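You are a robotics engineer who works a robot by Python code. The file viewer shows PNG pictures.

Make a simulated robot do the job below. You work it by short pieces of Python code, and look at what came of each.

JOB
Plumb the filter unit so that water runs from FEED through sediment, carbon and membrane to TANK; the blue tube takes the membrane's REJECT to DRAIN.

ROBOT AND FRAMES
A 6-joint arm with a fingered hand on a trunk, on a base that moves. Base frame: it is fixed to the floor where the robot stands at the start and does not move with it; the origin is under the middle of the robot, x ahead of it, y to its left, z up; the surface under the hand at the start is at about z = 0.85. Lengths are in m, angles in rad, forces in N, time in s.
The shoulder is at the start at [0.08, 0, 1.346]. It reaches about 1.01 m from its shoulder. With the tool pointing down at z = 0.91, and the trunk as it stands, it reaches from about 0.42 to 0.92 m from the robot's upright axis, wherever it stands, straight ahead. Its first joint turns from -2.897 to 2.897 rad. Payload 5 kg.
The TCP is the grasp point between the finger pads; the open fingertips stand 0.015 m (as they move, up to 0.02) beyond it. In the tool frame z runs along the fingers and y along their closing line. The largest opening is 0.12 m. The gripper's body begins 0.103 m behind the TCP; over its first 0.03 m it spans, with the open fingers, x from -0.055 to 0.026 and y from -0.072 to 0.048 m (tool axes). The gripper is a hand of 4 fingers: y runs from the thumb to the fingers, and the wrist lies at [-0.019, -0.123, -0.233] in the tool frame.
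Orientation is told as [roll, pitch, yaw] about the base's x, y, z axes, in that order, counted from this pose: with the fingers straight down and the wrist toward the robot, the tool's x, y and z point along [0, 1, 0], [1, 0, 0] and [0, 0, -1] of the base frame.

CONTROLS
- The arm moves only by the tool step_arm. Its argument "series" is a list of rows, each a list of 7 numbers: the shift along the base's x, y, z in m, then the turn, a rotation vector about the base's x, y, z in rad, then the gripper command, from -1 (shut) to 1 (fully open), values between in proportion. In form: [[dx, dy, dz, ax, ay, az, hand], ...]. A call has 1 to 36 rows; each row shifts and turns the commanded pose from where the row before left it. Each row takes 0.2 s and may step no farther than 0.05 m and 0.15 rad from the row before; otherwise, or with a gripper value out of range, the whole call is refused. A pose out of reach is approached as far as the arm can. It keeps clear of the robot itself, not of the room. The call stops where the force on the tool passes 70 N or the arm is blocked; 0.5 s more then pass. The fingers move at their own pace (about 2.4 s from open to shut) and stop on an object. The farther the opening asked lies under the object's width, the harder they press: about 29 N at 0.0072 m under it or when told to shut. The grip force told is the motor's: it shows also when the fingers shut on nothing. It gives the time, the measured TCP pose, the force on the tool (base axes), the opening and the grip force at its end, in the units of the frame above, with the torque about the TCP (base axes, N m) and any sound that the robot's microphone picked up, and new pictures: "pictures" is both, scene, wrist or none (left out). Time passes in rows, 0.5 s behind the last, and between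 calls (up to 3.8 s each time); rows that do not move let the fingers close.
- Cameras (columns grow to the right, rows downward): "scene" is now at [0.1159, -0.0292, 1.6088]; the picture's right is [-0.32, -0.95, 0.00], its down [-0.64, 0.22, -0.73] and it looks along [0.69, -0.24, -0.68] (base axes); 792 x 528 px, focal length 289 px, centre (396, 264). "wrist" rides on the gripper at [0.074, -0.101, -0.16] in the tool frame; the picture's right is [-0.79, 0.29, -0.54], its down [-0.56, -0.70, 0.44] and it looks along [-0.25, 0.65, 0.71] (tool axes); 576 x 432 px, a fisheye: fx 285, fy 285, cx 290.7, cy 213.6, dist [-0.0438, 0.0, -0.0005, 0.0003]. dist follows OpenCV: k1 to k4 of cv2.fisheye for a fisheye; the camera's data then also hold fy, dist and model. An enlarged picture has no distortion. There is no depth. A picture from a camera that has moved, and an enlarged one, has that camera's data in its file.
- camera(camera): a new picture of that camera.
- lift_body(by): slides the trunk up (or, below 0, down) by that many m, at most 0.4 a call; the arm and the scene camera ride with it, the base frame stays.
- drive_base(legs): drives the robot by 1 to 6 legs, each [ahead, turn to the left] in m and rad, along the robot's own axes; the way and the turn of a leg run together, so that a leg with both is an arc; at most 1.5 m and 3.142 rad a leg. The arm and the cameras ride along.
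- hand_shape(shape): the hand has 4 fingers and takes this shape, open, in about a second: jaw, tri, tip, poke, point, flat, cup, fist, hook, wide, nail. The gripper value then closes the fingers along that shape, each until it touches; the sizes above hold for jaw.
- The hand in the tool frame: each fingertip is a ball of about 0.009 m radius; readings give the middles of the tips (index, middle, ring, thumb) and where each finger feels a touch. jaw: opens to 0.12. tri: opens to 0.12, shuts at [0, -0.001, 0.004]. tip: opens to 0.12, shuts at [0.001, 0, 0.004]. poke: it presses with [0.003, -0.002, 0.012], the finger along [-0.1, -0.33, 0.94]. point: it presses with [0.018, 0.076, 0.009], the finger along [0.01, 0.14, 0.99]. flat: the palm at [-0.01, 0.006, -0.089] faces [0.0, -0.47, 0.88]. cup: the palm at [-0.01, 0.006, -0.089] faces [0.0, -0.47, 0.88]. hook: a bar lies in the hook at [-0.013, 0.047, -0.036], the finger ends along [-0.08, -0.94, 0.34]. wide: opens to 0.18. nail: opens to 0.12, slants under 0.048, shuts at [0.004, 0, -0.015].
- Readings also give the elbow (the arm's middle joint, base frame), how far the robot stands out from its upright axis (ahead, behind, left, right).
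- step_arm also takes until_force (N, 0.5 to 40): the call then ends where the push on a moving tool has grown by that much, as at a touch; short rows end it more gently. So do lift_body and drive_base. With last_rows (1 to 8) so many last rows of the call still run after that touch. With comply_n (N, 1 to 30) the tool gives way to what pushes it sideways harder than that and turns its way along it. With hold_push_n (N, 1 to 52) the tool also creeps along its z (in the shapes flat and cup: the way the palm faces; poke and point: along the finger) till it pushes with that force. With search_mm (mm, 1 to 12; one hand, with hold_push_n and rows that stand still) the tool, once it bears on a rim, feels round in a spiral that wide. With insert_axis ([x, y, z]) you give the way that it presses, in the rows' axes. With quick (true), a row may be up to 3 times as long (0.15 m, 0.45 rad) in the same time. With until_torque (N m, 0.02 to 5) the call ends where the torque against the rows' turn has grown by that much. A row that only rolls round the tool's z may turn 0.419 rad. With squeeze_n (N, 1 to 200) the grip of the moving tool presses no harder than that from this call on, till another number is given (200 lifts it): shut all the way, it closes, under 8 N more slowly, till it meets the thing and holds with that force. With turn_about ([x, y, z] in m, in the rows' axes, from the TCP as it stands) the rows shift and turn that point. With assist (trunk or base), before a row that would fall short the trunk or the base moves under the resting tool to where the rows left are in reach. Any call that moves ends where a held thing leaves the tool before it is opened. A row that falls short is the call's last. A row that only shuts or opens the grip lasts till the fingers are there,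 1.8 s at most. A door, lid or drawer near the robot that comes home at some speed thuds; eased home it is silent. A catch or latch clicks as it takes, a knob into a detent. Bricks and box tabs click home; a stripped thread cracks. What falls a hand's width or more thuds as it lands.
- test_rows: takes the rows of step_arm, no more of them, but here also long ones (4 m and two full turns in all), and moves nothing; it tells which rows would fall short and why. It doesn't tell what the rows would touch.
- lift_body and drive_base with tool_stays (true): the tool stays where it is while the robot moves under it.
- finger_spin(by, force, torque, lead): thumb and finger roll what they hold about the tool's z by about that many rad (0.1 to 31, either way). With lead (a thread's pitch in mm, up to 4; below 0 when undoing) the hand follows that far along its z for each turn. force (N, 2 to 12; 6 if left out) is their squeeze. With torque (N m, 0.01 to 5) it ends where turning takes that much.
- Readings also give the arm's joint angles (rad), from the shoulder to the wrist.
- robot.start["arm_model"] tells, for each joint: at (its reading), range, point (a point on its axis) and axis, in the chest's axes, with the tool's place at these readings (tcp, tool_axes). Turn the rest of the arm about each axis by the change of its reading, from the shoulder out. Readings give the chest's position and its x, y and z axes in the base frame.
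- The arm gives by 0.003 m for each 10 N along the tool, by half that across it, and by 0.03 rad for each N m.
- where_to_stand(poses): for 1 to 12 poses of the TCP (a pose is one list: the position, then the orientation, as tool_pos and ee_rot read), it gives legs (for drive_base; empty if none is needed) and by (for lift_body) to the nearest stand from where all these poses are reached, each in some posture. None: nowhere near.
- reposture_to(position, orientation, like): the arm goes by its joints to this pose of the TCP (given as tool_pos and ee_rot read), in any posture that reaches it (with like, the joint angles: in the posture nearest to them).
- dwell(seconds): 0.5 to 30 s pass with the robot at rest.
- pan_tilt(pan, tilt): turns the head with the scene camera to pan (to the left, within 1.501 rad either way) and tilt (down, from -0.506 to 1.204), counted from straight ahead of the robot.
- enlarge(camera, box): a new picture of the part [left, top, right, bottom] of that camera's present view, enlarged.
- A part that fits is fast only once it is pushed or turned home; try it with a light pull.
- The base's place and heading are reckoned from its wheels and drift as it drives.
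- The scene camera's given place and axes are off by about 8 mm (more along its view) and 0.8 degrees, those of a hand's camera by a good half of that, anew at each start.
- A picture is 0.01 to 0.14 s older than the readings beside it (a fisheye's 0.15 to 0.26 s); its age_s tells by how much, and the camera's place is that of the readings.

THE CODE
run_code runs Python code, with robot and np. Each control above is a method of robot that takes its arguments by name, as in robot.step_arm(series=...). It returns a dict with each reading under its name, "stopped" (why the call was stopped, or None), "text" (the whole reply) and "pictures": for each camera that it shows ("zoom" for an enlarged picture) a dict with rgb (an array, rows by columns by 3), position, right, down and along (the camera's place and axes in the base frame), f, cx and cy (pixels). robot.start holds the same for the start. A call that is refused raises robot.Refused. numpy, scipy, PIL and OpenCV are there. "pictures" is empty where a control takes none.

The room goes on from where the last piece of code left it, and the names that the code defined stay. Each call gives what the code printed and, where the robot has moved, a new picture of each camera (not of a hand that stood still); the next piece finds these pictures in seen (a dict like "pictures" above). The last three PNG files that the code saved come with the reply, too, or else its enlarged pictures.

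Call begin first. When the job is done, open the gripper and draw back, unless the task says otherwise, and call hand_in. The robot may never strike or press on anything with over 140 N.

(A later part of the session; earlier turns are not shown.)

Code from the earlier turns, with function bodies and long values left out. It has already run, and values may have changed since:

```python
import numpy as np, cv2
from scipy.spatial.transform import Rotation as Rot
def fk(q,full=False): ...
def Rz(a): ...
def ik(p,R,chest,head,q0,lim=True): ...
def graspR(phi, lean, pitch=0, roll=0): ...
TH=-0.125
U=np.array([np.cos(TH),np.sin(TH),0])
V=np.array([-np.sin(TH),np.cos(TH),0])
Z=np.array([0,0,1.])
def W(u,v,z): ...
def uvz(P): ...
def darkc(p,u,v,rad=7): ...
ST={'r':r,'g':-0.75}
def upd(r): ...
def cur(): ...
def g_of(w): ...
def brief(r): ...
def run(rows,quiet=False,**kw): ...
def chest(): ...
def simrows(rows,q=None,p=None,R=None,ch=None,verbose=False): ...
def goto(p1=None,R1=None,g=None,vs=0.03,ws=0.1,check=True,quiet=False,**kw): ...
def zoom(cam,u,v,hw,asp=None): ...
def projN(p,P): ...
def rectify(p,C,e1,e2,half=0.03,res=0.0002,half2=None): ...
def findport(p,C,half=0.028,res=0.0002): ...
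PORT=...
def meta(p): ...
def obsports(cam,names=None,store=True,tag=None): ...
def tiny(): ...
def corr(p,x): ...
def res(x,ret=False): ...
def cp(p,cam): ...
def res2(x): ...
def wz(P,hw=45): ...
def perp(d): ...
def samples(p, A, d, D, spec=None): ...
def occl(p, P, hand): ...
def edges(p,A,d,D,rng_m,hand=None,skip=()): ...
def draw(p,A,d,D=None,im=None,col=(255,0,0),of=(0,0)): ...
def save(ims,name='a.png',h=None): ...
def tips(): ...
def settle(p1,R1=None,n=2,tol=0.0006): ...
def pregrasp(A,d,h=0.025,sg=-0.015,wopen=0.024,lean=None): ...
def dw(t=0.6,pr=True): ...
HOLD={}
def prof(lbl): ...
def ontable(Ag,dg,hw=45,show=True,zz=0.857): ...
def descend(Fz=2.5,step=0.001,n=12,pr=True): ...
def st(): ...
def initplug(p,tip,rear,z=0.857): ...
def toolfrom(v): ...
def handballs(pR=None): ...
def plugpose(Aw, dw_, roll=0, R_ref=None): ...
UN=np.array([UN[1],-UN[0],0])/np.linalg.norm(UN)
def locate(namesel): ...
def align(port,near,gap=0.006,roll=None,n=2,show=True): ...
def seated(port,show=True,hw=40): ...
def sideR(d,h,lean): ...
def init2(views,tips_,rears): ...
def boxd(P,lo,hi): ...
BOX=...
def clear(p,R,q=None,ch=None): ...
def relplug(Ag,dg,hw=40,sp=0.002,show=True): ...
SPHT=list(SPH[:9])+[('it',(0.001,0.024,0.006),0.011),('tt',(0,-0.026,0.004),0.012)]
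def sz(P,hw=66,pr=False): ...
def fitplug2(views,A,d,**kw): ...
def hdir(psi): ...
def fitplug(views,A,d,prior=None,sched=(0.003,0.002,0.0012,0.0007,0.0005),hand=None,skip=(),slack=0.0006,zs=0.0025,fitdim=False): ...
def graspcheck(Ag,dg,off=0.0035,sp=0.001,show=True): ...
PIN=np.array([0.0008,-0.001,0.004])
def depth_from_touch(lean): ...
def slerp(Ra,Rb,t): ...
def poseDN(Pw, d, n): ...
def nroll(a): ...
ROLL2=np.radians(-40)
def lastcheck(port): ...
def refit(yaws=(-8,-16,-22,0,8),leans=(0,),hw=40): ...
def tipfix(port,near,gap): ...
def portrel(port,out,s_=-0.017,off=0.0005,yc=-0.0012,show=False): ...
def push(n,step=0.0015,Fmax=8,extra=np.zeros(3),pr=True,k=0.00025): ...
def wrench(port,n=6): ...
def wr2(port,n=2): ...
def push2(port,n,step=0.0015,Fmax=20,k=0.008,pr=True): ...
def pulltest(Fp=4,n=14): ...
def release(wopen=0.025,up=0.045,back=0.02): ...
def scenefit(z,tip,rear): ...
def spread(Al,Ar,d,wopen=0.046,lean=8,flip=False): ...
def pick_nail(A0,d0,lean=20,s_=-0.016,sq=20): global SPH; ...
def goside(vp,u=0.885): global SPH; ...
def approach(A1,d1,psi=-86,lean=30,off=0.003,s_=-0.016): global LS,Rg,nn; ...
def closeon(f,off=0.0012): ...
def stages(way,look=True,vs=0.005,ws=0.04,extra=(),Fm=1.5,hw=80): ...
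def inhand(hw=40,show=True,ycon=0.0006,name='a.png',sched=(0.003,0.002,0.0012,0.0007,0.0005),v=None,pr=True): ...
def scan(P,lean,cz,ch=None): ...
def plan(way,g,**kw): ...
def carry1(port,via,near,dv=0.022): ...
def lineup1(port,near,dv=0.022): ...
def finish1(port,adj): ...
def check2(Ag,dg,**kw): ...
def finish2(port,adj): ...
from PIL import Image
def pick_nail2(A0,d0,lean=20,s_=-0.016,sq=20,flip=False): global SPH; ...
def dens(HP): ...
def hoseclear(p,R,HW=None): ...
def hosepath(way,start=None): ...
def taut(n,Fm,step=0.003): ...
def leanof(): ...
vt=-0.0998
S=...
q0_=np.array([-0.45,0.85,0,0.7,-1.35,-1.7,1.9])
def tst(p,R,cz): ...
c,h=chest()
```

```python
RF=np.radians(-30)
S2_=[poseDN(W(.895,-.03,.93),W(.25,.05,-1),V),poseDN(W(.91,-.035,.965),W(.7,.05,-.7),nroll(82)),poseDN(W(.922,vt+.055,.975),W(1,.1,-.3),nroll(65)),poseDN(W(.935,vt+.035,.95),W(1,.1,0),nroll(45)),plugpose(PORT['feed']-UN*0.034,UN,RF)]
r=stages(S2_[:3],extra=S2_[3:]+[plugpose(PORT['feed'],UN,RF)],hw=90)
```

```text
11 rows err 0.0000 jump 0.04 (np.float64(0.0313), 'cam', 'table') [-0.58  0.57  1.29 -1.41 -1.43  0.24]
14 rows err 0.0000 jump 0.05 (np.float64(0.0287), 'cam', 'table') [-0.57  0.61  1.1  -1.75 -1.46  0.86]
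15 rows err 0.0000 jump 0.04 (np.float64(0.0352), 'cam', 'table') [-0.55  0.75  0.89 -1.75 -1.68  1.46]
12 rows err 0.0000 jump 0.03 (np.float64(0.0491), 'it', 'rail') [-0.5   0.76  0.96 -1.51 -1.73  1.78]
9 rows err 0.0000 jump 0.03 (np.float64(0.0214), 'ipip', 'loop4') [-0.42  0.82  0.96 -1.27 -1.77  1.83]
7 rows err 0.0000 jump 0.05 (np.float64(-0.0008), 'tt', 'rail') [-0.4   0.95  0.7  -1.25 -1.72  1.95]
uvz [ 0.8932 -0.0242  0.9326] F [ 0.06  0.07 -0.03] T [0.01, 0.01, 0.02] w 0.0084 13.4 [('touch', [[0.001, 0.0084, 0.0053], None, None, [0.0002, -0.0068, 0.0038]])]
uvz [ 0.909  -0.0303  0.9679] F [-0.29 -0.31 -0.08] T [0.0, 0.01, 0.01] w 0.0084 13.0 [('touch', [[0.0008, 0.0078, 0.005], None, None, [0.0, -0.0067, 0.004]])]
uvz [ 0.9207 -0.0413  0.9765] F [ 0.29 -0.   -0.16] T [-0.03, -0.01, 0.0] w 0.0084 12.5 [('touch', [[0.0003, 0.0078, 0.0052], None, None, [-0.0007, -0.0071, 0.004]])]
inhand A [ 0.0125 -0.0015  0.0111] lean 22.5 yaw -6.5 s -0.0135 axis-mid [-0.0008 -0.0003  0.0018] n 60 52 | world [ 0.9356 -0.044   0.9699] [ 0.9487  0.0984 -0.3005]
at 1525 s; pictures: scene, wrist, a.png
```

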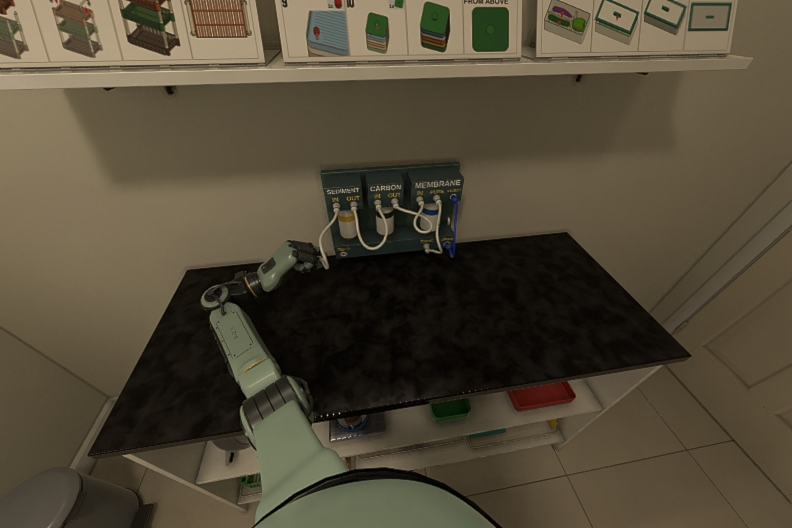

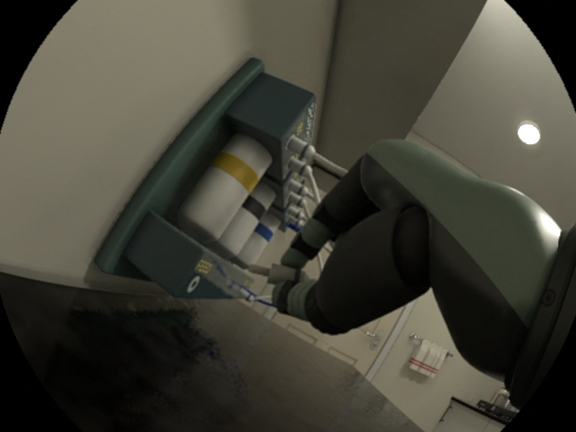

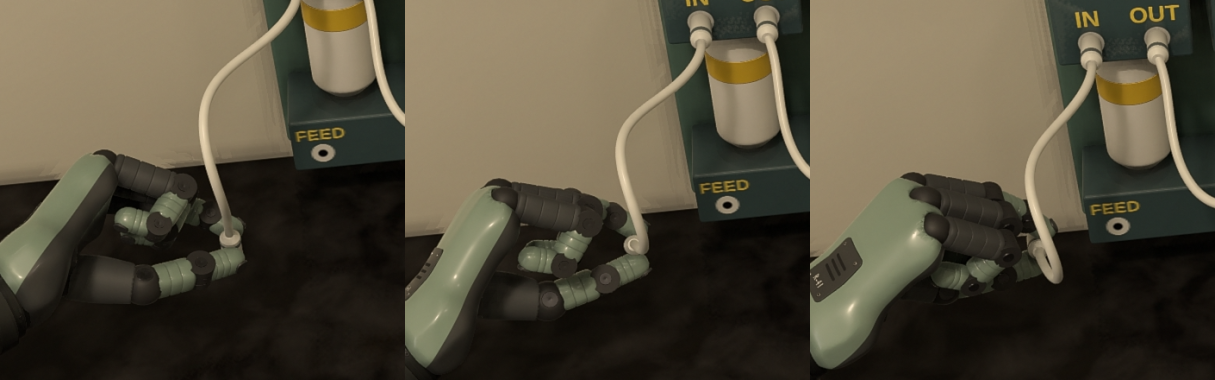

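```python
S3_=[poseDN(W(.935,vt+.035,.95),W(1,.1,0),nroll(45)),plugpose(PORT['feed']-UN*0.034,UN,RF)]
r=stages(S3_,hw=70);st();f=refit(yaws=(-6,0,-12));z_=sz(W(0.93,-0.1,0.99),70);save([draw(f['v'],f['A'],f['d']),z_['rgb']],h=420)
```

```text
12 rows err 0.0000 jump 0.04 (np.float64(0.0492), 'it', 'rail') [-0.51  0.76  0.95 -1.52 -1.73  1.79]
9 rows err 0.0000 jump 0.03 (np.float64(0.0218), 'ipip', 'loop4') [-0.42  0.82  0.95 -1.27 -1.78  1.85]
uvz [ 0.933  -0.0604  0.9546] F [-0.04  0.21  0.3 ] T [-0.03, 0.05, -0.01] w 0.0082 12.7 [('touch', [[0.0006, 0.0085, 0.0051], None, None, [0.0001, -0.007, 0.0034]])]
uvz [ 0.9463 -0.0951  0.9318] F [-0.05 -0.2  -0.44] T [-0.01, 0.01, -0.02] w 0.0082 13.2 [('touch', [[0.0014, 0.0081, 0.0046], None, None, [0.0003, -0.007, 0.0045]])]
inhand A [ 0.0131 -0.0019  0.0107] lean 22.1 yaw -6.9 s -0.0139 axis-mid [-0.0006 -0.0005  0.0012] n 61 60 | world [ 0.9617 -0.0971  0.9269] [1.     0.0033 0.0076]
z 0.9319 [-0.1  0.3  0.4] w 0.0082 12.7 [0.002, 0.0145, 0.0054] [-0.0003, -0.014, 0.0031] [[0.0018, 0.0078, 0.0047], None, None, [-0.0008, -0.0071, 0.0039]]
inhand A [ 0.0129 -0.0017  0.0111] lean 23.8 yaw -5.9 s -0.0139 axis-mid [-0.0006 -0.0005  0.0012] n 60 58 | world [ 0.9616 -0.0976  0.9268] [ 0.9996 -0.0268 -0.0091]
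at 1532 s; pictures: scene, wrist, a.png
```

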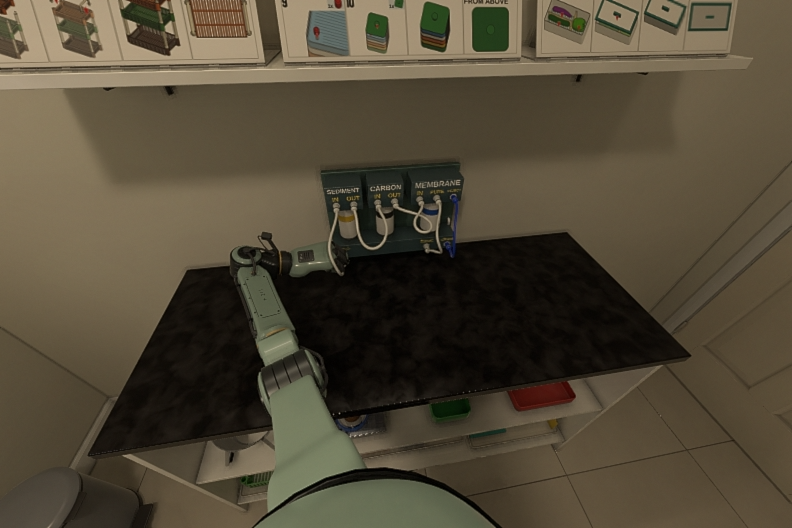

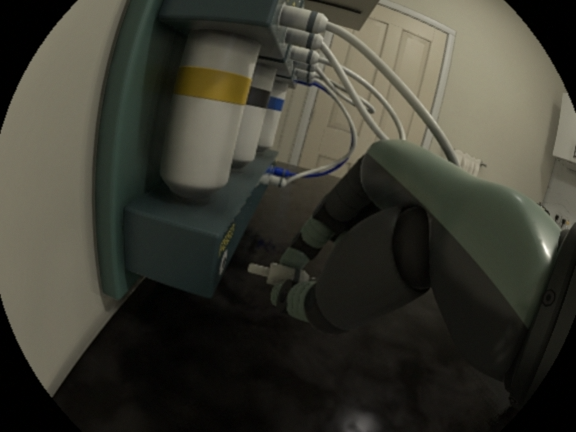

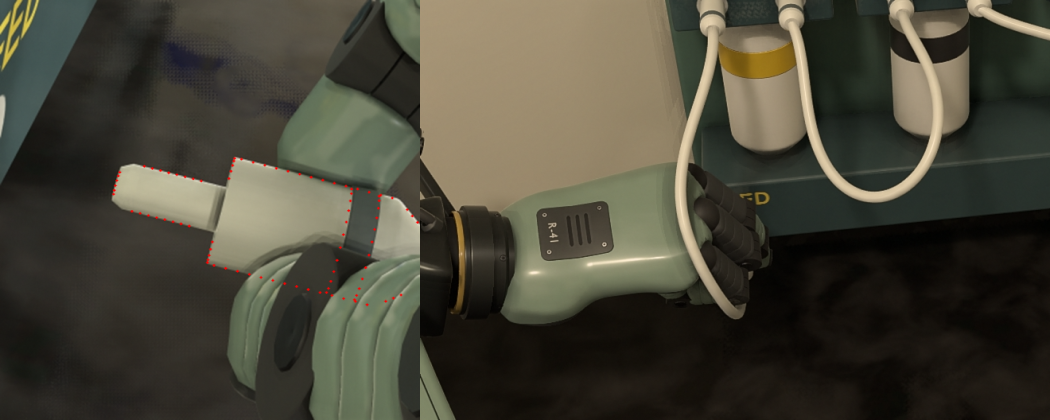

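```python
near=['feed']
rows,_,_=align('feed',near,n=2,gap=0.005,show=False);r=run(rows,quiet=True,until_force=4);st()
mv=tipfix('feed',near,0.005);e,e2,im=lastcheck('feed');save([im],h=576)
```

```text
inhand A [ 0.0129 -0.0017  0.011 ] lean 23.6 yaw -6.0 s -0.0139 axis-mid [-0.0006 -0.0005  0.0012] n 61 59 | world [ 0.9616 -0.0975  0.9268] [ 0.9997 -0.024  -0.0074]
inhand A [ 0.0129 -0.0017  0.011 ] lean 23.6 yaw -6.0 s -0.0139 axis-mid [-0.0006 -0.0005  0.0012] n 61 59 | world [ 0.9616 -0.0975  0.9268] [ 0.9997 -0.0233 -0.0069]
locate [('feed', 0.08)] shift [ 0.     -0.0007  0.001 ]
tip rel port [-0.0192  0.0013  0.0023] dir [ 0.9997 -0.0236 -0.0072]
z 0.9298 [-0.2 -0.3 -0.3] w 0.0082 12.9 [0.002, 0.0145, 0.0054] [-0.0003, -0.014, 0.0031] [[0.0017, 0.0081, 0.0051], None, None, [0.0005, -0.0073, 0.0034]]
inhand A [ 0.0129 -0.0018  0.0109] lean 23.6 yaw -6.2 s -0.0138 axis-mid [-0.0006 -0.0005  0.0012] n 60 58 | world [ 0.9758 -0.0994  0.9269] [ 1.      0.0049 -0.0048]
locate [('feed', 0.04)] shift [-0.0006 -0.0001  0.    ]
move [ 0.0006 -0.0004 -0.0014]
fit True by readings [-0.     -0.0003 -0.0011] gap 0.0049 seen across [ 0.      0.0005 -0.0007]
at 1538 s; pictures: scene, wrist, a.png
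```

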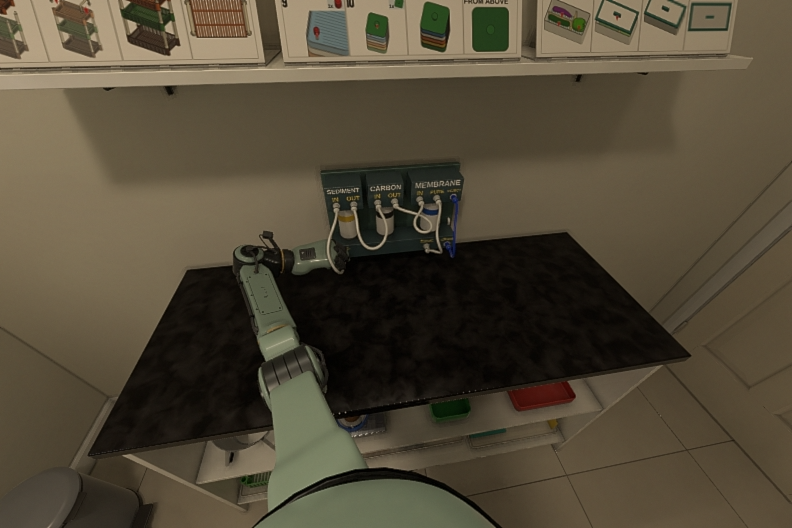

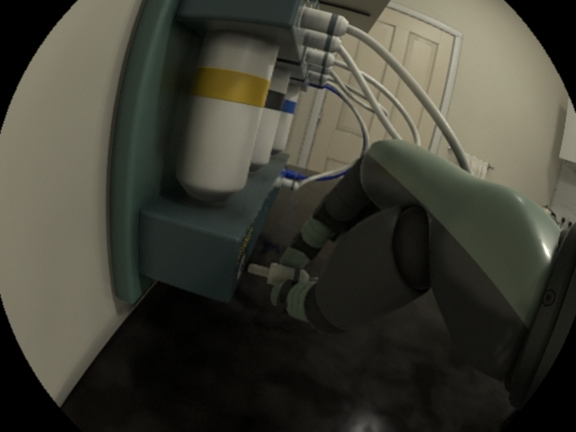

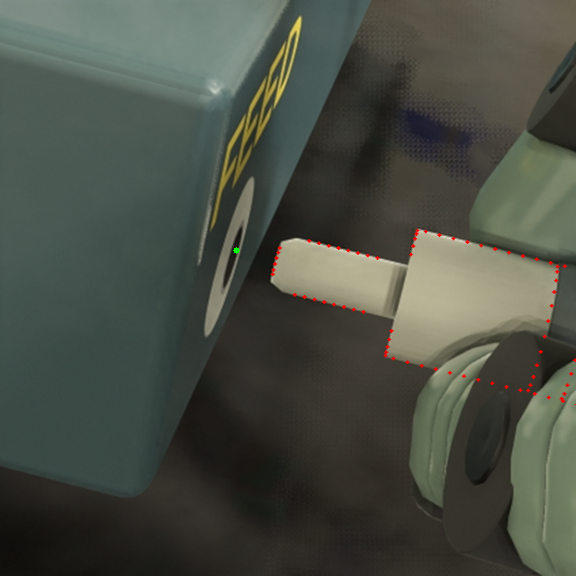

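```python
snd=finish2('feed',V*-0.0001-Z*0.0011+UN*0.003);print(snd)
```

```text
A-u -0.0099 F [-1.3 -1.2  0.2] M [ 0.01 -0.01] gf 13.1 [0.0009, 0.0084, 0.0053] [0.0001, -0.0071, 0.0035] 
A-u -0.0103 F [-3.2 -0.8  0.3] M [0.02 0.  ] gf 13.5 [0.0007, 0.0077, 0.0047] [-0.0004, -0.0065, 0.0039] 
A-u -0.0082 F [-4.2 -1.6  0.5] M [-0.    0.01] gf 13.3 [0.0007, 0.0079, 0.0057] [-0.0011, -0.0071, 0.0043] 
A-u -0.0051 F [-3.3 -1.1  0.6] M [ 0.02 -0.02] gf 13.4 [0.0009, 0.0074, 0.005] [-0.0011, -0.0067, 0.0039] 
z 0.9272 [-3.1 -1.4  0.2] w 0.0075 24.0 [0.005, 0.0139, 0.0049] [-0.001, -0.0128, 0.0031] [[0.0031, 0.0078, 0.0052], None, None, [0.0003, -0.0061, 0.0035]]
A-u -0.0061 F [-5.9 -1.9  0.4] M [ 0.01 -0.01] gf 24.3 [0.0033, 0.0081, 0.0053] [0.0001, -0.0064, 0.004] 
A-u -0.0059 F [-8.7 -1.7 -0.3] M [-0.    0.04] gf 23.7 [0.0024, 0.0078, 0.0048] [-0.0004, -0.0075, 0.0042] 
A-u -0.0043 F [-9.8 -0.7 -0.6] M [-0.02  0.01] gf 24.1 [0.0031, 0.0081, 0.0046] [0.0003, -0.0057, 0.0038] 
A-u -0.0024 F [-12.2  -0.5  -0.9] M [-0.02  0.03] gf 24.0 [0.0025, 0.0084, 0.0041] [0.0014, -0.0058, 0.0031] 
A-u -0.0012 F [-10.6   0.2  -0.7] M [ 0.03 -0.  ] gf 24.1 [0.0024, 0.0076, 0.0055] [0.0013, -0.0075, 0.0038] 
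A-u -0.0006 F [-9.9  0.4 -1. ] M [-0.02 -0.01] gf 24.2 [0.0031, 0.0088, 0.0053] [0.0015, -0.0071, 0.0045] snap
snap
at 1562 s; pictures: scene, wrist, a.png
```

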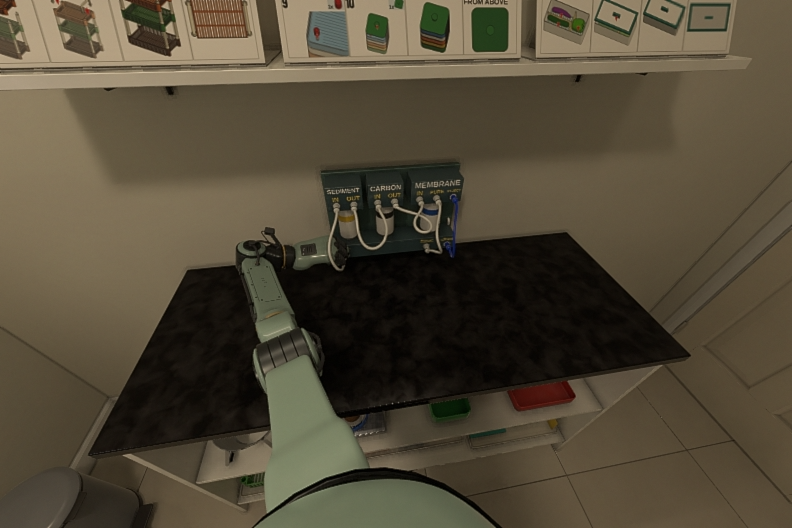

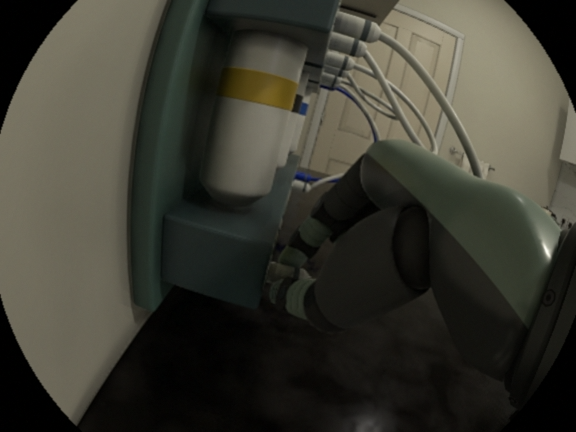

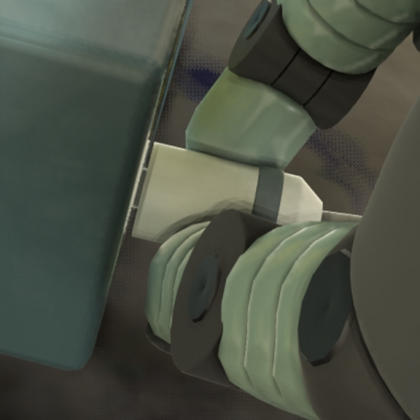

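```python
F,_=push2('feed',2,step=0.001,Fmax=14);pulltest()
run([list(UN*0.002)+[0,0,0,-1]],quiet=True);st()
r=run([[0,0,0,0,0,0,g_of(0.025)]]*2,quiet=True);st()
pc_,Rc_=cur();n_=nroll(32)
way=[(pc_+n_*0.018-UN*0.004,Rc_),(pc_+n_*0.018-UN*0.015+V*0.05+Z*0.005,Rc_),(pc_+n_*0.018-UN*0.055+V*0.11+Z*0.015,Rc_)]
rr,q=plan(way,ST['g'],vs=0.005)
for x_ in rr:
    r=run(x_,quiet=True,until_force=2.5);dw(0.5)
    if r['stopped']: break
f=seated('feed')
```

```text
A-u -0.0003 F [-11.6   0.4  -0.9] M [-0.02 -0.01] gf 23.8 [0.0028, 0.0078, 0.005] [0.0009, -0.0054, 0.0032] 
A-u -0.0001 F [-13.6   0.7  -2.1] M [-0.03 -0.  ] gf 23.9 [0.0039, 0.0074, 0.0043] [0.0011, -0.0065, 0.0034] 
pull: steps 6 A-u -0.0007 F [ 5.3  0.7 -0.9] None
z 0.9252 [ 1.3 -0.1  0.2] w 0.0073 24.0 [0.0045, 0.0138, 0.0054] [0.0015, -0.0128, 0.0043] [[0.0044, 0.0076, 0.0054], None, None, [0.0026, -0.0071, 0.0044]]
z 0.9273 [ 0.2 -0.1  0.2] w 0.0275 0.1 [0.0015, 0.0222, 0.0048] [-0.0001, -0.0236, 0.0028] None
4 rows err 0.0000 jump 0.01 (np.float64(0.0014), 'tt', 'rail') [-0.41  0.91  0.8  -1.26 -1.73  1.9 ]
11 rows err 0.0000 jump 0.01 (np.float64(0.0074), 'tt', 'rail') [-0.48  0.96  0.71 -1.26 -1.79  1.96]
15 rows err 0.0000 jump 0.01 (np.float64(0.0252), 'it', 'rail') [-0.59  0.94  0.79 -1.28 -1.9   1.94]
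uvz [ 0.9743 -0.0884  0.9424] F [-0.06 -0.28  0.18] T [0.01, -0.03, -0.02] w 0.0275 0.2 []
t 1577.6 stop stopped in row 6: the force on the tool changed by as much as was asked; the commanded pose now lies on the row's line, as far along as the tool got uvz [ 0.9718 -0.0689  0.9447] rot [0.461, -0.512, -1.807] F [ 2.1 -0.6  0.3] T [0.15, 0.14, 0.08] w 0.0275 gf 0.1 q [-0.44   0.934  0.773 -1.253 -1.758  1.915] {}
uvz [ 0.9714 -0.0691  0.9444] F [ 1.13 -0.79  0.38] T [0.15, 0.24, 0.06] w 0.0275 0.0 []
seated feed [-0.0009  0.0008 -0.0014] [ 0.9999 -0.0104 -0.0119] 67 63
at 1578 s; pictures: scene, wrist, a.png
```

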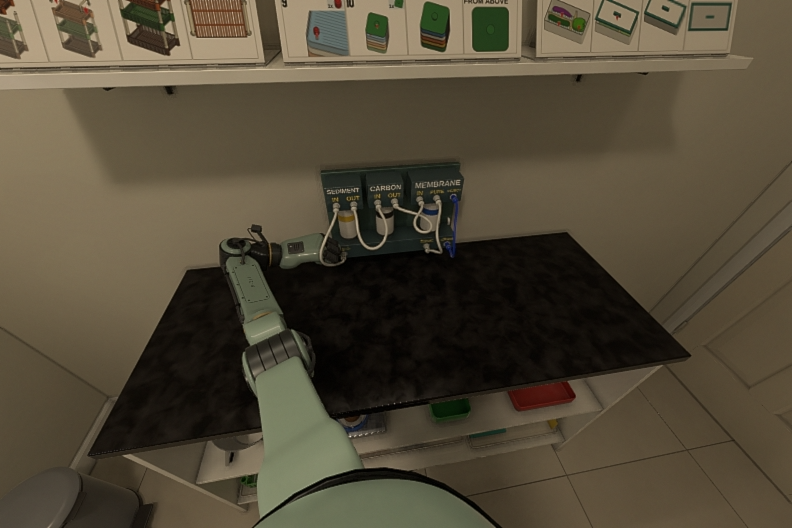

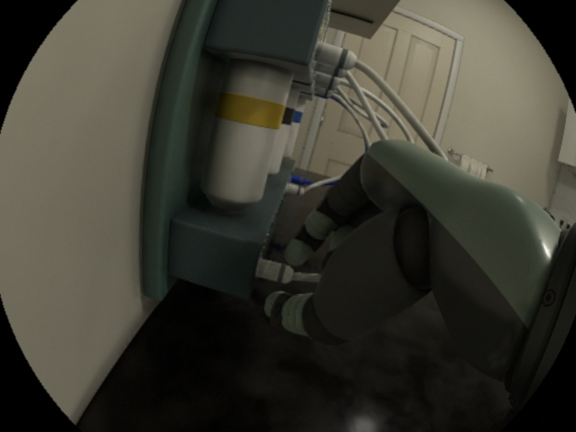

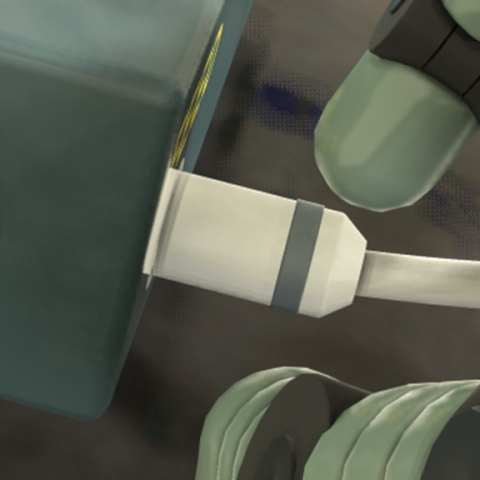

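```python
z_=sz(W(0.92,-0.06,1.0),50);vw=cp(robot.camera(camera='wrist')['pictures']['wrist'],'wrist');save([z_['rgb']],h=528);print(ST['r']['text'])
```

```text
time: 1578.1
tool_pos: [0.9552, -0.1897, 0.9444]
ee_rot: [0.465, -0.512, -1.816]
wrist_force: [1.5, -1.9, 0.6]
mean force: [1.02, -0.92, 0.38]
torque: [0.15, 0.24, 0.06]
width: 0.0275
gripper_force: 0.0
shape: tip
fingertips: [[0.0015, 0.0222, 0.0048], [-0.0113, -0.0048, -0.0565], [-0.0335, -0.0075, -0.0645], [-0.0001, -0.0236, 0.0028]]
joint angles: [-0.44, 0.937, 0.0, 0.764, -1.253, -1.761, 1.925]
elbow: [0.5574, -0.0649, 1.0496]
trunk travel left (down, up): [-0.541, 0.299]
robot x, y, heading: [0.1432, -0.1546, -0.135]
stands out: [0.83, 0.296, 0.353, 0.338]
chest position: [0.1451, -0.1558, 1.2619]
chest axes: [[0.9905, -0.1375, -0.0003], [0.1375, 0.9905, 0.0001], [0.0003, -0.0001, 1.0]]
head pan, tilt: [-0.148, 0.75]
at 1578 s; pictures: a.png
```

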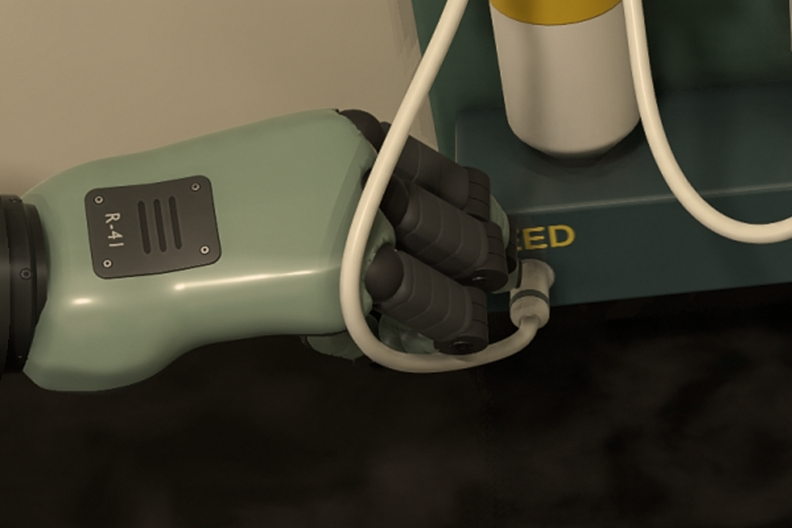

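```python
pc_,Rc_=cur();yv=Rc_[:,1]
Q=Rot.from_rotvec(-yv*np.radians(10)).as_matrix();R1=Q@Rc_
print('knuckle shift',uvz((R1-Rc_)@np.array([-0.04,0.035,-0.09])),'cam',uvz(pc_+R1@np.array(SPHT[0][1])))
r=upd(robot.lift_body(by=-0.04,tool_stays=True));c,h=chest();pc_,Rc_=cur()
way=[(pc_-V*0.006-Z*0.002,R1),(pc_+V*0.02-Z*0.008,R1),(pc_+V*0.055-Z*0.012-U*0.01,slerp(Rc_,R1,0.6))]
try: rr,q=plan(way,ST['g'],vs=0.004,ws=0.025)
except Exception as e: print(e)
```

```text
knuckle shift [0.0126 0.0045 0.0107] cam [1.0188 0.1116 1.0514]
7 rows err 0.0000 jump 0.07 (np.float64(0.0132), 'it', 'rail') [-0.42  1.12  0.54 -1.2  -1.86  1.86]
7 rows err 0.0012 jump 0.10 (np.float64(0.014), 'it', 'rail') [-0.45  1.27  0.21 -1.15 -1.81  2.05]
10 rows err 0.0007 jump 0.06 (np.float64(0.0152), 'it', 'rail') [-0.51  1.16  0.41 -1.19 -1.86  2.02]
at 1579 s; pictures: scene, wrist
```

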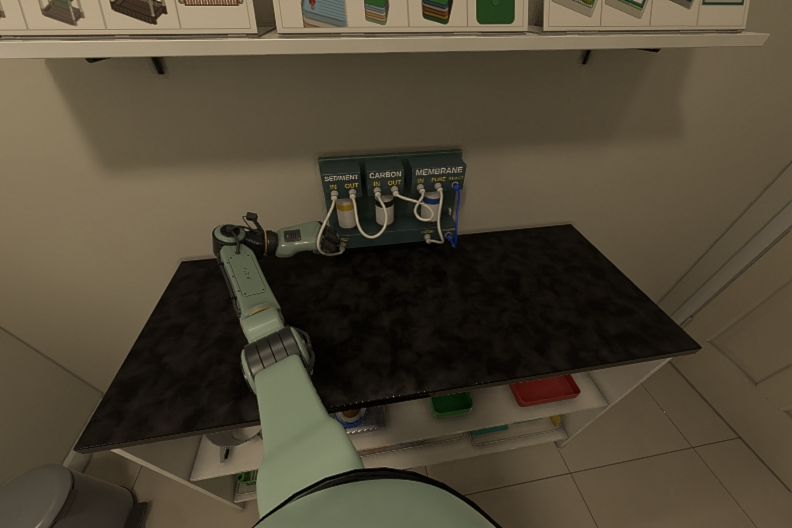

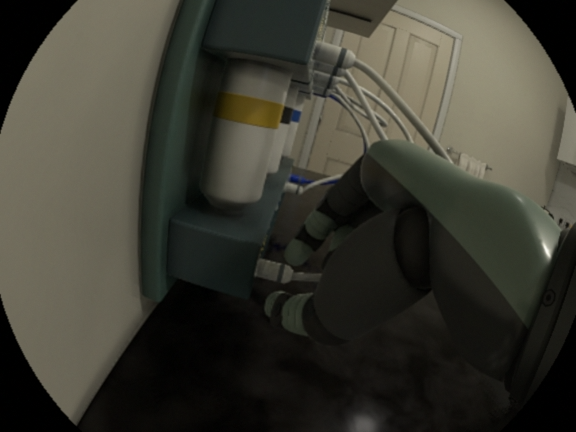

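```python
R1=slerp(Rc_,R1,0.7)
way=[(pc_-V*0.005-Z*0.006+U*0.002,R1),(pc_+V*0.012-Z*0.018+U*0.002,R1),(pc_+V*0.035-Z*0.028,R1)]
rr,q=plan(way,ST['g'],vs=0.003,ws=0.02);ims=[]
for x_ in rr:
    r=run(x_,quiet=True,until_force=2.5);dw(0.7);ims.append(sz(W(0.92,-0.06,1.0),55)['rgb'][:,130:660])
    if r['stopped']: break
save(ims,h=400)
```

```text
7 rows err 0.0000 jump 0.04 (np.float64(0.0117), 'it', 'rail') [-0.42  1.06  0.64 -1.22 -1.84  1.85]
7 rows err 0.0000 jump 0.02 (np.float64(0.0117), 'it', 'rail') [-0.44  1.11  0.49 -1.2  -1.82  1.95]
9 rows err 0.0020 jump 0.09 (np.float64(0.012), 'it', 'rail') [-0.47  1.23  0.21 -1.16 -1.78  2.12]
uvz [ 0.9711 -0.0738  0.9384] F [ 0.05  0.08 -0.02] T [-0.02, -0.02, 0.02] w 0.0275 0.1 []
uvz [ 0.9733 -0.0559  0.9267] F [-0.19  0.02  0.24] T [0.05, -0.02, -0.01] w 0.0275 0.1 []
uvz [ 0.9688 -0.038   0.9173] F [ 0.14  0.14 -0.14] T [0.04, -0.01, -0.01] w 0.0275 0.0 []
at 1587 s; pictures: scene, wrist, a.png
```

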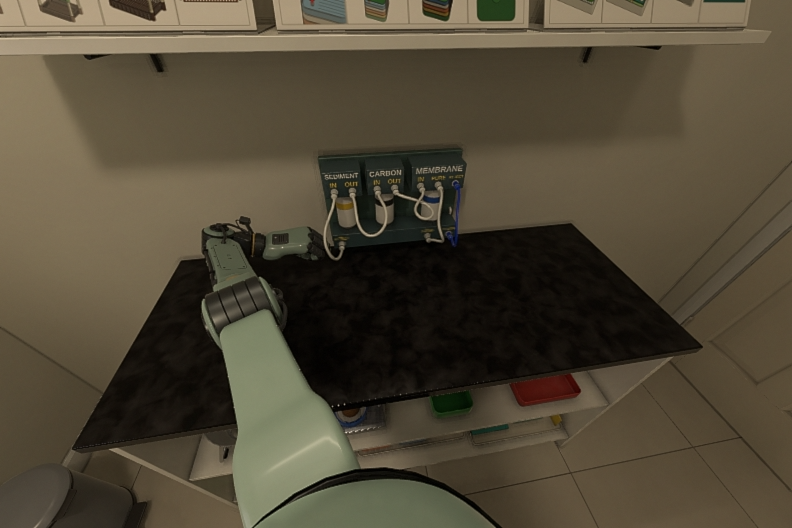

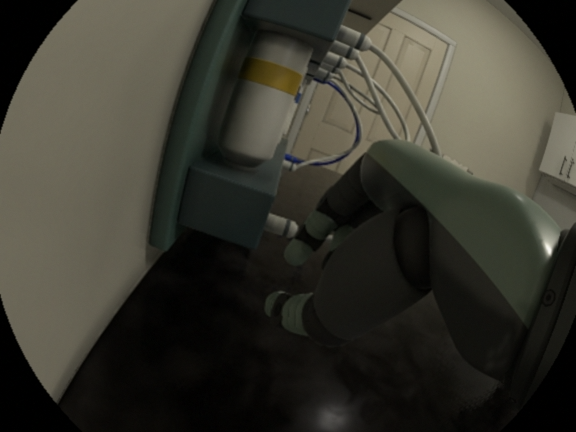

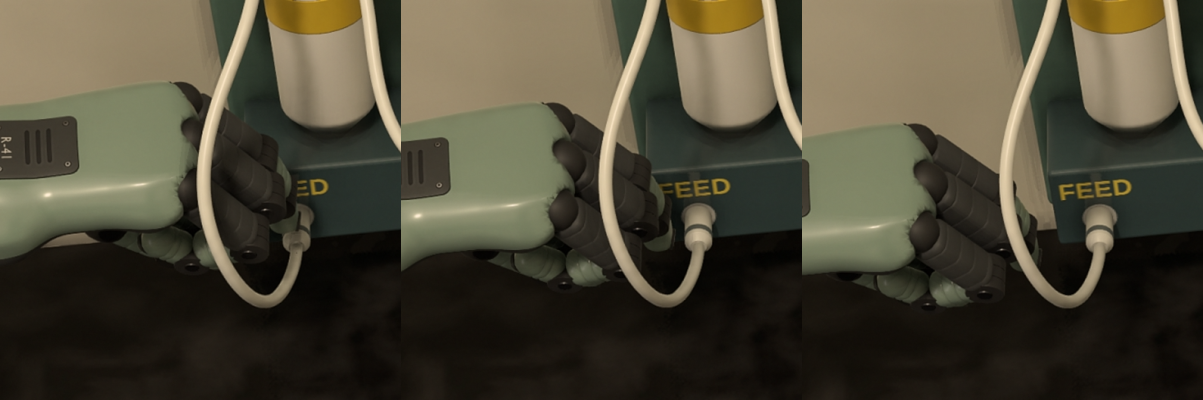

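```python
pc_,Rc_=cur();R2=Rz(np.radians(14))@Rc_;R3=graspR(TH+np.radians(40),np.radians(20),0,np.radians(-15))
way=[(pc_+V*0.035-U*0.012,R2),(W(0.88,0.03,0.94),Rz(np.radians(28))@Rc_),(W(0.80,0.05,0.98),R3)]
rr,q=plan(way,ST['g'],vs=0.008,ws=0.04)
for x_ in rr:
    r=run(x_,quiet=True,until_force=4)
    if r['stopped']: break
dw()
r=upd(robot.lift_body(by=0.09,tool_stays=True));c,h=chest();print(c)
z_=sz(W(0.97,-0.27,1.02),110);save([z_['rgb']],h=528)
```

```text
7 rows err 0.0000 jump 0.22 (np.float64(0.0203), 'it', 'rail') [-0.53  0.88  0.94 -1.24 -1.75  1.69]
11 rows err 0.0000 jump 0.07 (np.float64(0.0413), 'fore', 'table') [-0.63  0.62  1.53 -1.24 -1.72  1.34]
12 rows err 0.0000 jump 0.05 (np.float64(0.0426), 'fore', 'table') [-0.62  0.52  2.05 -0.9  -1.87  0.95]
uvz [0.7998 0.0507 0.9801] F [ 0.01  0.13 -0.2 ] T [-0.01, 0.01, -0.04] w 0.0275 0.0 []
[ 0.146  -0.1559  1.3104]
at 1599 s; pictures: scene, wrist, a.png
```

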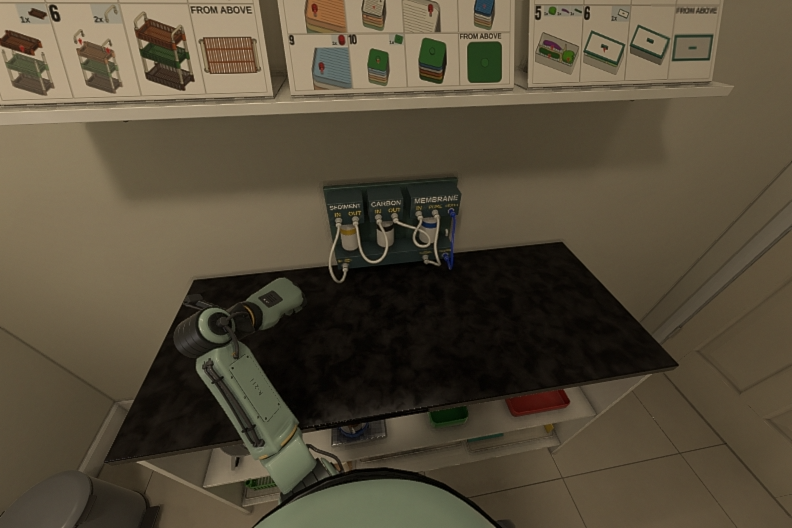

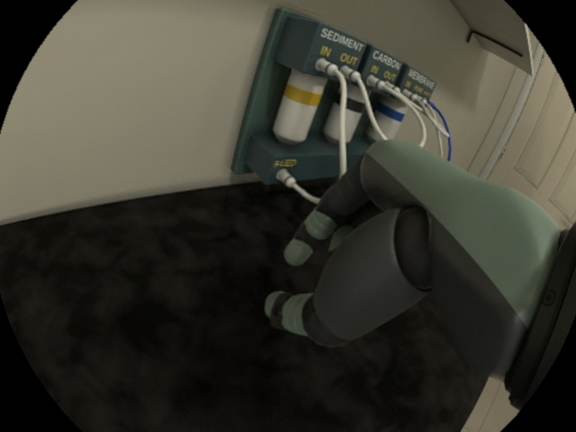

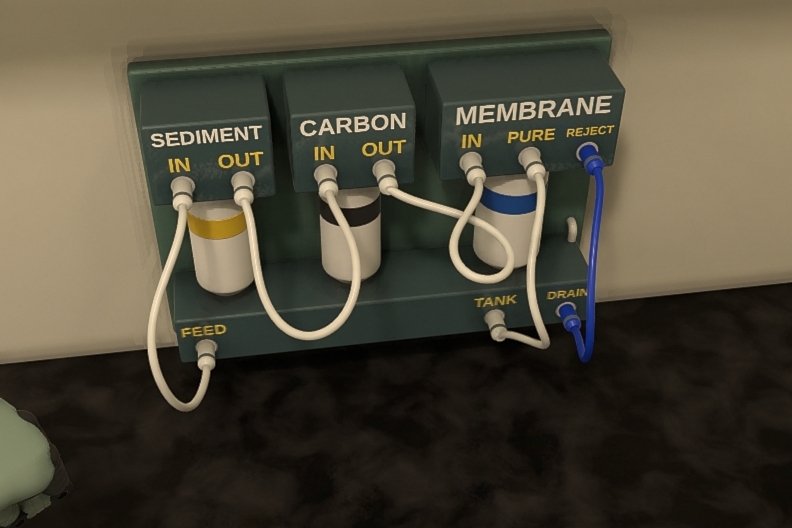

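```python
BOX['loop5']=((0.85,-0.11,0.91),(1.0,-0.04,1.09))
r=upd(robot.lift_body(by=0.09,tool_stays=True));c,h=chest()
pc_,Rc_=cur();R4=graspR(TH+np.radians(8),np.radians(15),0,np.radians(-30))
way=[(W(0.83,0.05,1.12),Rc_),(W(0.90,0.0,1.16),slerp(Rc_,R4,0.6)),(W(0.925,-0.05,1.16),R4)]
rr,q=plan(way,ST['g'],vs=0.012,ws=0.05)
for x_ in rr:
    r=run(x_,quiet=True)
    if r['stopped']: break
dw()
ims=[]
for n_ in ['sin','sout','cin','cout','min','pure','rej','feed','tank','drain']:
    try:
        f=seated(n_,show=False,hw=36);im=f['v']['rgb'];u_,v_=projN(f['v'],PORT[n_]-UN*0.010);dist=np.linalg.norm(f['v']['position']-PORT[n_]);hw_=int(min(215,f['v']['f']*0.028/dist))
        cr=cv2.resize(cv2.getRectSubPix(im,(2*hw_,2*hw_),(float(u_),float(v_))),(300,300),interpolation=cv2.INTER_CUBIC);cv2.putText(cr,n_,(5,22),0,0.8,(255,0,0),2);ims.append(cr)
    except Exception as e: print(n_,e);ims.append(np.zeros((300,300,3),np.uint8))
Image.fromarray(np.vstack([np.hstack(ims[:5]),np.hstack(ims[5:])])).save('a.png')
```

```text
12 rows err 0.0000 jump 0.03 (np.float64(0.052), 'ring', 'loop5') [-0.59  0.49  1.95 -0.84 -1.76  1.05]
8 rows err 0.0000 jump 0.06 (np.float64(0.0587), 'it', 'loop5') [-0.54  0.73  1.53 -1.14 -1.8   1.2 ]
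6 rows err 0.0000 jump 0.05 (np.float64(0.0427), 'tt', 'loop5') [-0.48  0.83  1.25 -1.28 -1.84  1.36]
uvz [ 0.9226 -0.0489  1.162 ] F [ 0.07  0.05 -0.25] T [0.0, 0.03, 0.01] w 0.0275 0.0 []
seated sin [-0.0008  0.0009 -0.0013] [ 0.9994 -0.013   0.0331] 64 59
seated sout [-0.0005  0.0007 -0.0013] [ 0.9997 -0.0137  0.0224] 66 63
seated cin [-0.0004  0.0004 -0.001 ] [ 0.9999 -0.0036  0.0138] 67 61
seated cout [-0.0012  0.0004 -0.0012] [0.9996 0.0012 0.0274] 64 61
seated min [-0.0003  0.0003 -0.0009] [ 0.9997 -0.018   0.0145] 67 67
seated pure [-0.0007  0.0003 -0.001 ] [ 0.9996 -0.0164  0.0238] 68 66
seated rej [-0.0002  0.0002 -0.001 ] [0.9997 0.0104 0.0228] 68 68
seated feed [-0.0003  0.0015 -0.0007] [0.9999 0.0054 0.0103] 68 65
seated tank [-0.0005  0.0008 -0.0013] [ 0.9995 -0.0305  0.0109] 68 66
seated drain [-0.0004  0.0004 -0.0009] [ 0.9999  0.0015 -0.0121] 58 57
at 1608 s; pictures: scene, wrist, a.png
```

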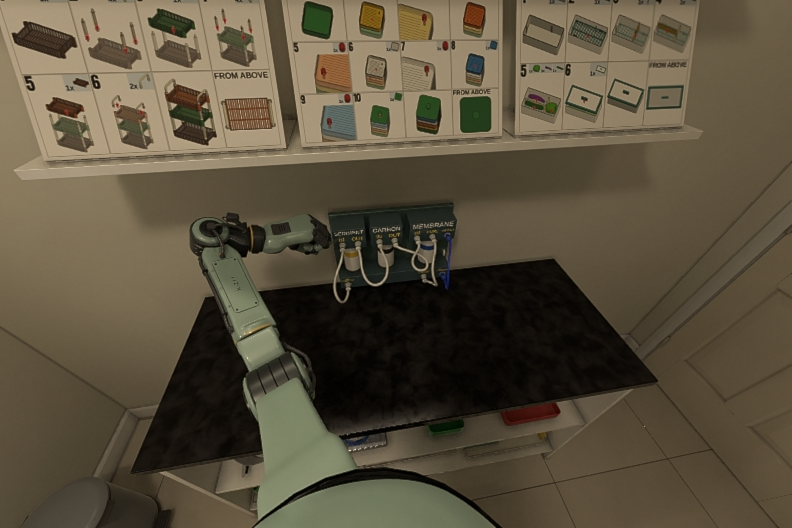

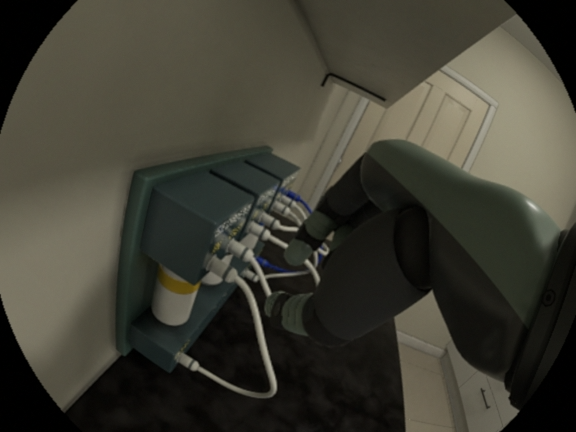

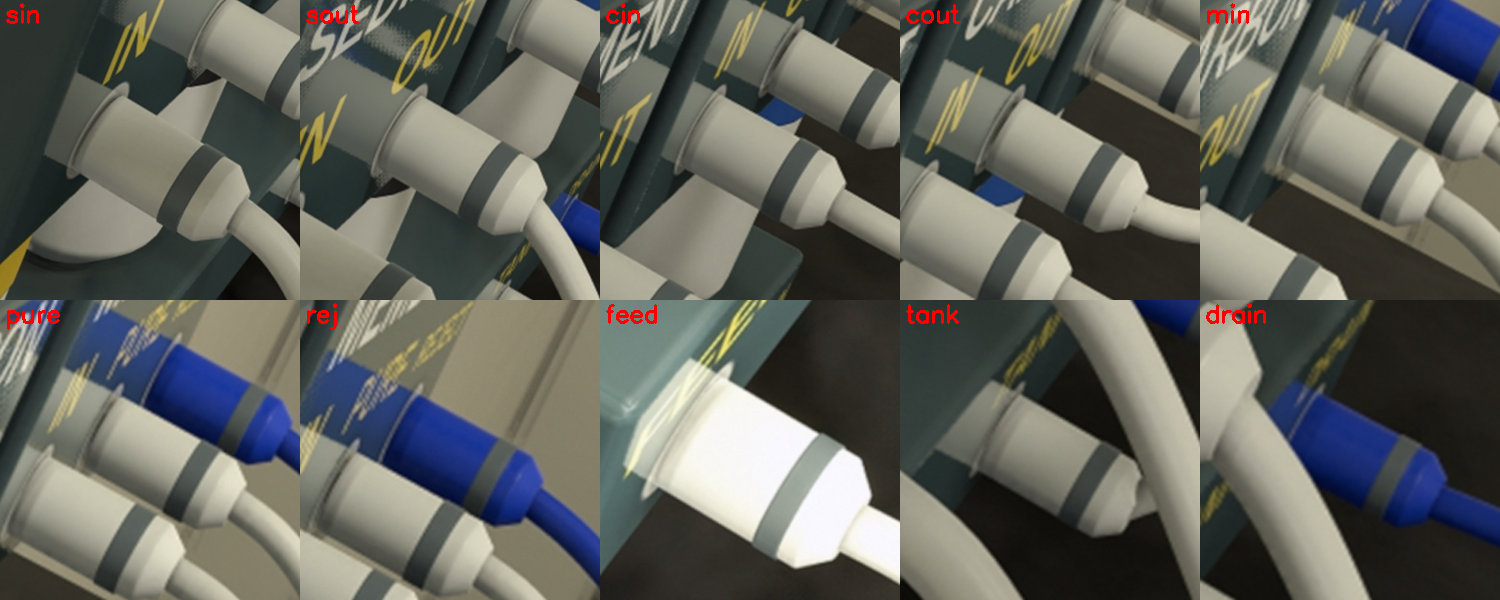

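```python
BOX['min']=((0.95,-0.344,1.09),(1.0,-0.328,1.11));BOX['sin']=((0.93,-0.1085,1.07),(1.0,-0.085,1.11));BOX['cin']=((0.92,-0.24,1.06),(1.0,-0.208,1.11))
Bsave={k:BOX.pop(k) for k in ('cout','blue')}
ln=np.radians(25);dd=np.array([np.cos(ln),0,np.sin(ln)]);HOLD.update(A=PIN+dd*0.0165+np.array([-np.sin(ln),0,np.cos(ln)])*0.0005,d=dd)
pc_,Rc_=cur()
for rl in (-12,-5):
    pf,Rf=plugpose(PORT['cout']-UN*0.001,UN,np.radians(rl));n_=nroll(-rl)
    way=[(W(0.90,-0.13,1.165),slerp(Rc_,Rf,0.3)),(pf+n_*0.045-UN*0.05,Rf),(pf+n_*0.022-UN*0.005,Rf),(pf,Rf)]
    try: rr,q=plan(way,ST['g'],vs=0.008,ws=0.04)
    except Exception as e: print(e)
```

```text
11 rows err 0.0000 jump 0.04 (np.float64(0.0335), 'tt', 'sin') [-0.36  0.72  1.55 -1.2  -1.84  1.24]
16 rows err 0.0000 jump 0.02 (np.float64(0.017), 'tt', 'cin') [-0.1   0.71  1.62 -0.9  -1.77  1.31]
7 rows err 0.0000 jump 0.03 (np.float64(-0.0055), 'tt', 'cin') [-0.08  0.77  1.41 -0.87 -1.67  1.42]
3 rows err 0.0000 jump 0.01 (np.float64(-0.012), 'tt', 'cin') [-0.07  0.76  1.36 -0.86 -1.63  1.46]
11 rows err 0.0000 jump 0.04 (np.float64(0.034), 'tt', 'sin') [-0.36  0.73  1.56 -1.17 -1.86  1.25]
17 rows err 0.0000 jump 0.03 (np.float64(0.0122), 'wrist', 'shelf') [-0.05  0.73  1.63 -0.77 -1.83  1.32]
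7 rows err 0.0000 jump 0.03 (np.float64(-0.0021), 'tt', 'cin') [-0.04  0.79  1.42 -0.75 -1.72  1.42]
3 rows err 0.0000 jump 0.01 (np.float64(-0.012), 'tt', 'cin') [-0.04  0.78  1.39 -0.74 -1.68  1.45]
at 1608 s; pictures: none, as the robot has not moved
```

```python
BOX['cin']=((0.965,-0.2235,1.092),(1.0,-0.208,1.108));BOX['cinh']=((0.90,-0.24,1.02),(0.965,-0.21,1.098))
SPH=[s__ for s__ in SPHT if s__[0] not in('it','tt')]+[('it',(0.001,0.02,0.005),0.0095),('tt',(0,-0.021,0.003),0.0095),('thd',(0,-0.037,-0.012),0.013)]
pc_,Rc_=cur()
for lnd,rl in ((31,13),(35,15),(35,10)):
    ln=np.radians(lnd);dd=np.array([np.cos(ln),0,np.sin(ln)]);HOLD.update(A=PIN+dd*0.0165+np.array([-np.sin(ln),0,np.cos(ln)])*0.0005,d=dd)
    pf,Rf=plugpose(PORT['cout']-UN*0.001,UN,np.radians(rl));n_=nroll(-rl);print(lnd,rl)
    way=[(W(0.90,-0.13,1.16),slerp(Rc_,Rf,0.3)),(pf+n_*0.03-UN*0.06,Rf),(pf+n_*0.022-UN*0.005,Rf),(pf,Rf)]
    try: rr,q=plan(way,ST['g'],vs=0.008,ws=0.04)
    except Exception as e: print(e)
    print(sorted([(round(boxd(uvz(pf+Rf@np.array(c_)),*BOX[b_])-r_,4),n,b_) for n,c_,r_ in SPH for b_ in BOX])[:6])
```

```text
31 13
11 rows err 0.0000 jump 0.04 (np.float64(0.0367), 'tt', 'sin') [-0.33  0.72  1.6  -1.08 -1.89  1.28]
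19 rows err 0.0000 jump 0.04 (np.float64(0.0252), 'wrist', 'shelf') [ 0.09  0.69  1.75 -0.42 -1.89  1.46]
7 rows err 0.0000 jump 0.03 (np.float64(0.0063), 'wrist', 'shelf') [ 0.08  0.78  1.52 -0.41 -1.77  1.52]
3 rows err 0.0000 jump 0.02 (np.float64(0.0027), 'thd', 'cin') [ 0.07  0.76  1.49 -0.41 -1.73  1.55]
[(np.float64(0.0027), 'thd', 'cin'), (np.float64(0.0051), 'tt', 'cinh'), (np.float64(0.0071), 'it', 'blocks'), (np.float64(0.0089), 'tt', 'blocks'), (np.float64(0.0109), 'thd', 'cinh'), (np.float64(0.0112), 'tt', 'cin')]
35 15
11 rows err 0.0000 jump 0.04 (np.float64(0.0367), 'tt', 'sin') [-0.33  0.71  1.62 -1.08 -1.88  1.3 ]
19 rows err 0.0000 jump 0.04 (np.float64(0.0286), 'it', 'cinh') [ 0.11  0.65  1.79 -0.38 -1.86  1.51]
7 rows err 0.0000 jump 0.03 (np.float64(0.0121), 'it', 'blocks') [ 0.09  0.74  1.57 -0.38 -1.74  1.57]
3 rows err 0.0000 jump 0.02 (np.float64(0.0035), 'thd', 'cin') [ 0.08  0.72  1.54 -0.38 -1.69  1.6 ]
[(np.float64(0.0035), 'thd', 'cin'), (np.float64(0.0054), 'tt', 'cinh'), (np.float64(0.0071), 'it', 'blocks'), (np.float64(0.009), 'tt', 'blocks'), (np.float64(0.0092), 'ipip', 'min'), (np.float64(0.0113), 'thd', 'cinh')]
35 10
11 rows err 0.0000 jump 0.04 (np.float64(0.0365), 'tt', 'sin') [-0.34  0.71  1.61 -1.1  -1.87  1.3 ]
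18 rows err 0.0000 jump 0.04 (np.float64(0.0273), 'tt', 'cinh') [ 0.07  0.64  1.8  -0.47 -1.82  1.48]
7 rows err 0.0000 jump 0.03 (np.float64(0.0121), 'it', 'blocks') [ 0.06  0.73  1.57 -0.47 -1.71  1.55]
3 rows err 0.0000 jump 0.02 (np.float64(0.0001), 'thd', 'cin') [ 0.05  0.71  1.54 -0.47 -1.66  1.58]
[(np.float64(0.0001), 'thd', 'cin'), (np.float64(0.0045), 'tt', 'cinh'), (np.float64(0.0071), 'it', 'blocks'), (np.float64(0.0085), 'thd', 'cinh'), (np.float64(0.009), 'tt', 'blocks'), (np.float64(0.0109), 'tt', 'cin')]
at 1608 s; pictures: none, as the robot has not moved
```

```python
lnd,rl=35,15;ln=np.radians(lnd);LS=ln;dd=np.array([np.cos(ln),0,np.sin(ln)]);HOLD.update(A=PIN+dd*0.0165+np.array([-np.sin(ln),0,np.cos(ln)])*0.0005,d=dd)
pf,Rf=plugpose(PORT['cout']-UN*0.001,UN,np.radians(rl));n_=nroll(-rl)
way=[(W(0.90,-0.13,1.16),slerp(Rc_,Rf,0.3)),(pf+n_*0.03-UN*0.06,Rf),(pf+n_*0.02-UN*0.004,Rf)]
rr,q=plan(way,g_of(0.0215),vs=0.008,ws=0.04,pr=False)
for i,x_ in enumerate(rr):
    r=run(x_,quiet=True,squeeze_n=200,**({'until_force':3} if i else {}))
    if r['stopped']: raise Exception('stop')
st();f=portrel('cout',0.001,s_=-0.0165,off=0.0005,show=True);print(uvz(f['err']))
```

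```text
z 1.1212 [0.1 0.1 0.2] w 0.0206 0.0 [0.0021, 0.0199, 0.0048] [-0.0002, -0.0215, 0.0042] None
out [-0.0001  0.0005 -0.0001] lean 34.8 yaw -0.1 s -0.0210 depth 0.0198 y -0.0037 38 33
[ 0.0046  0.0073 -0.018 ]
at 1620 s; pictures: scene, wrist, a.png
```

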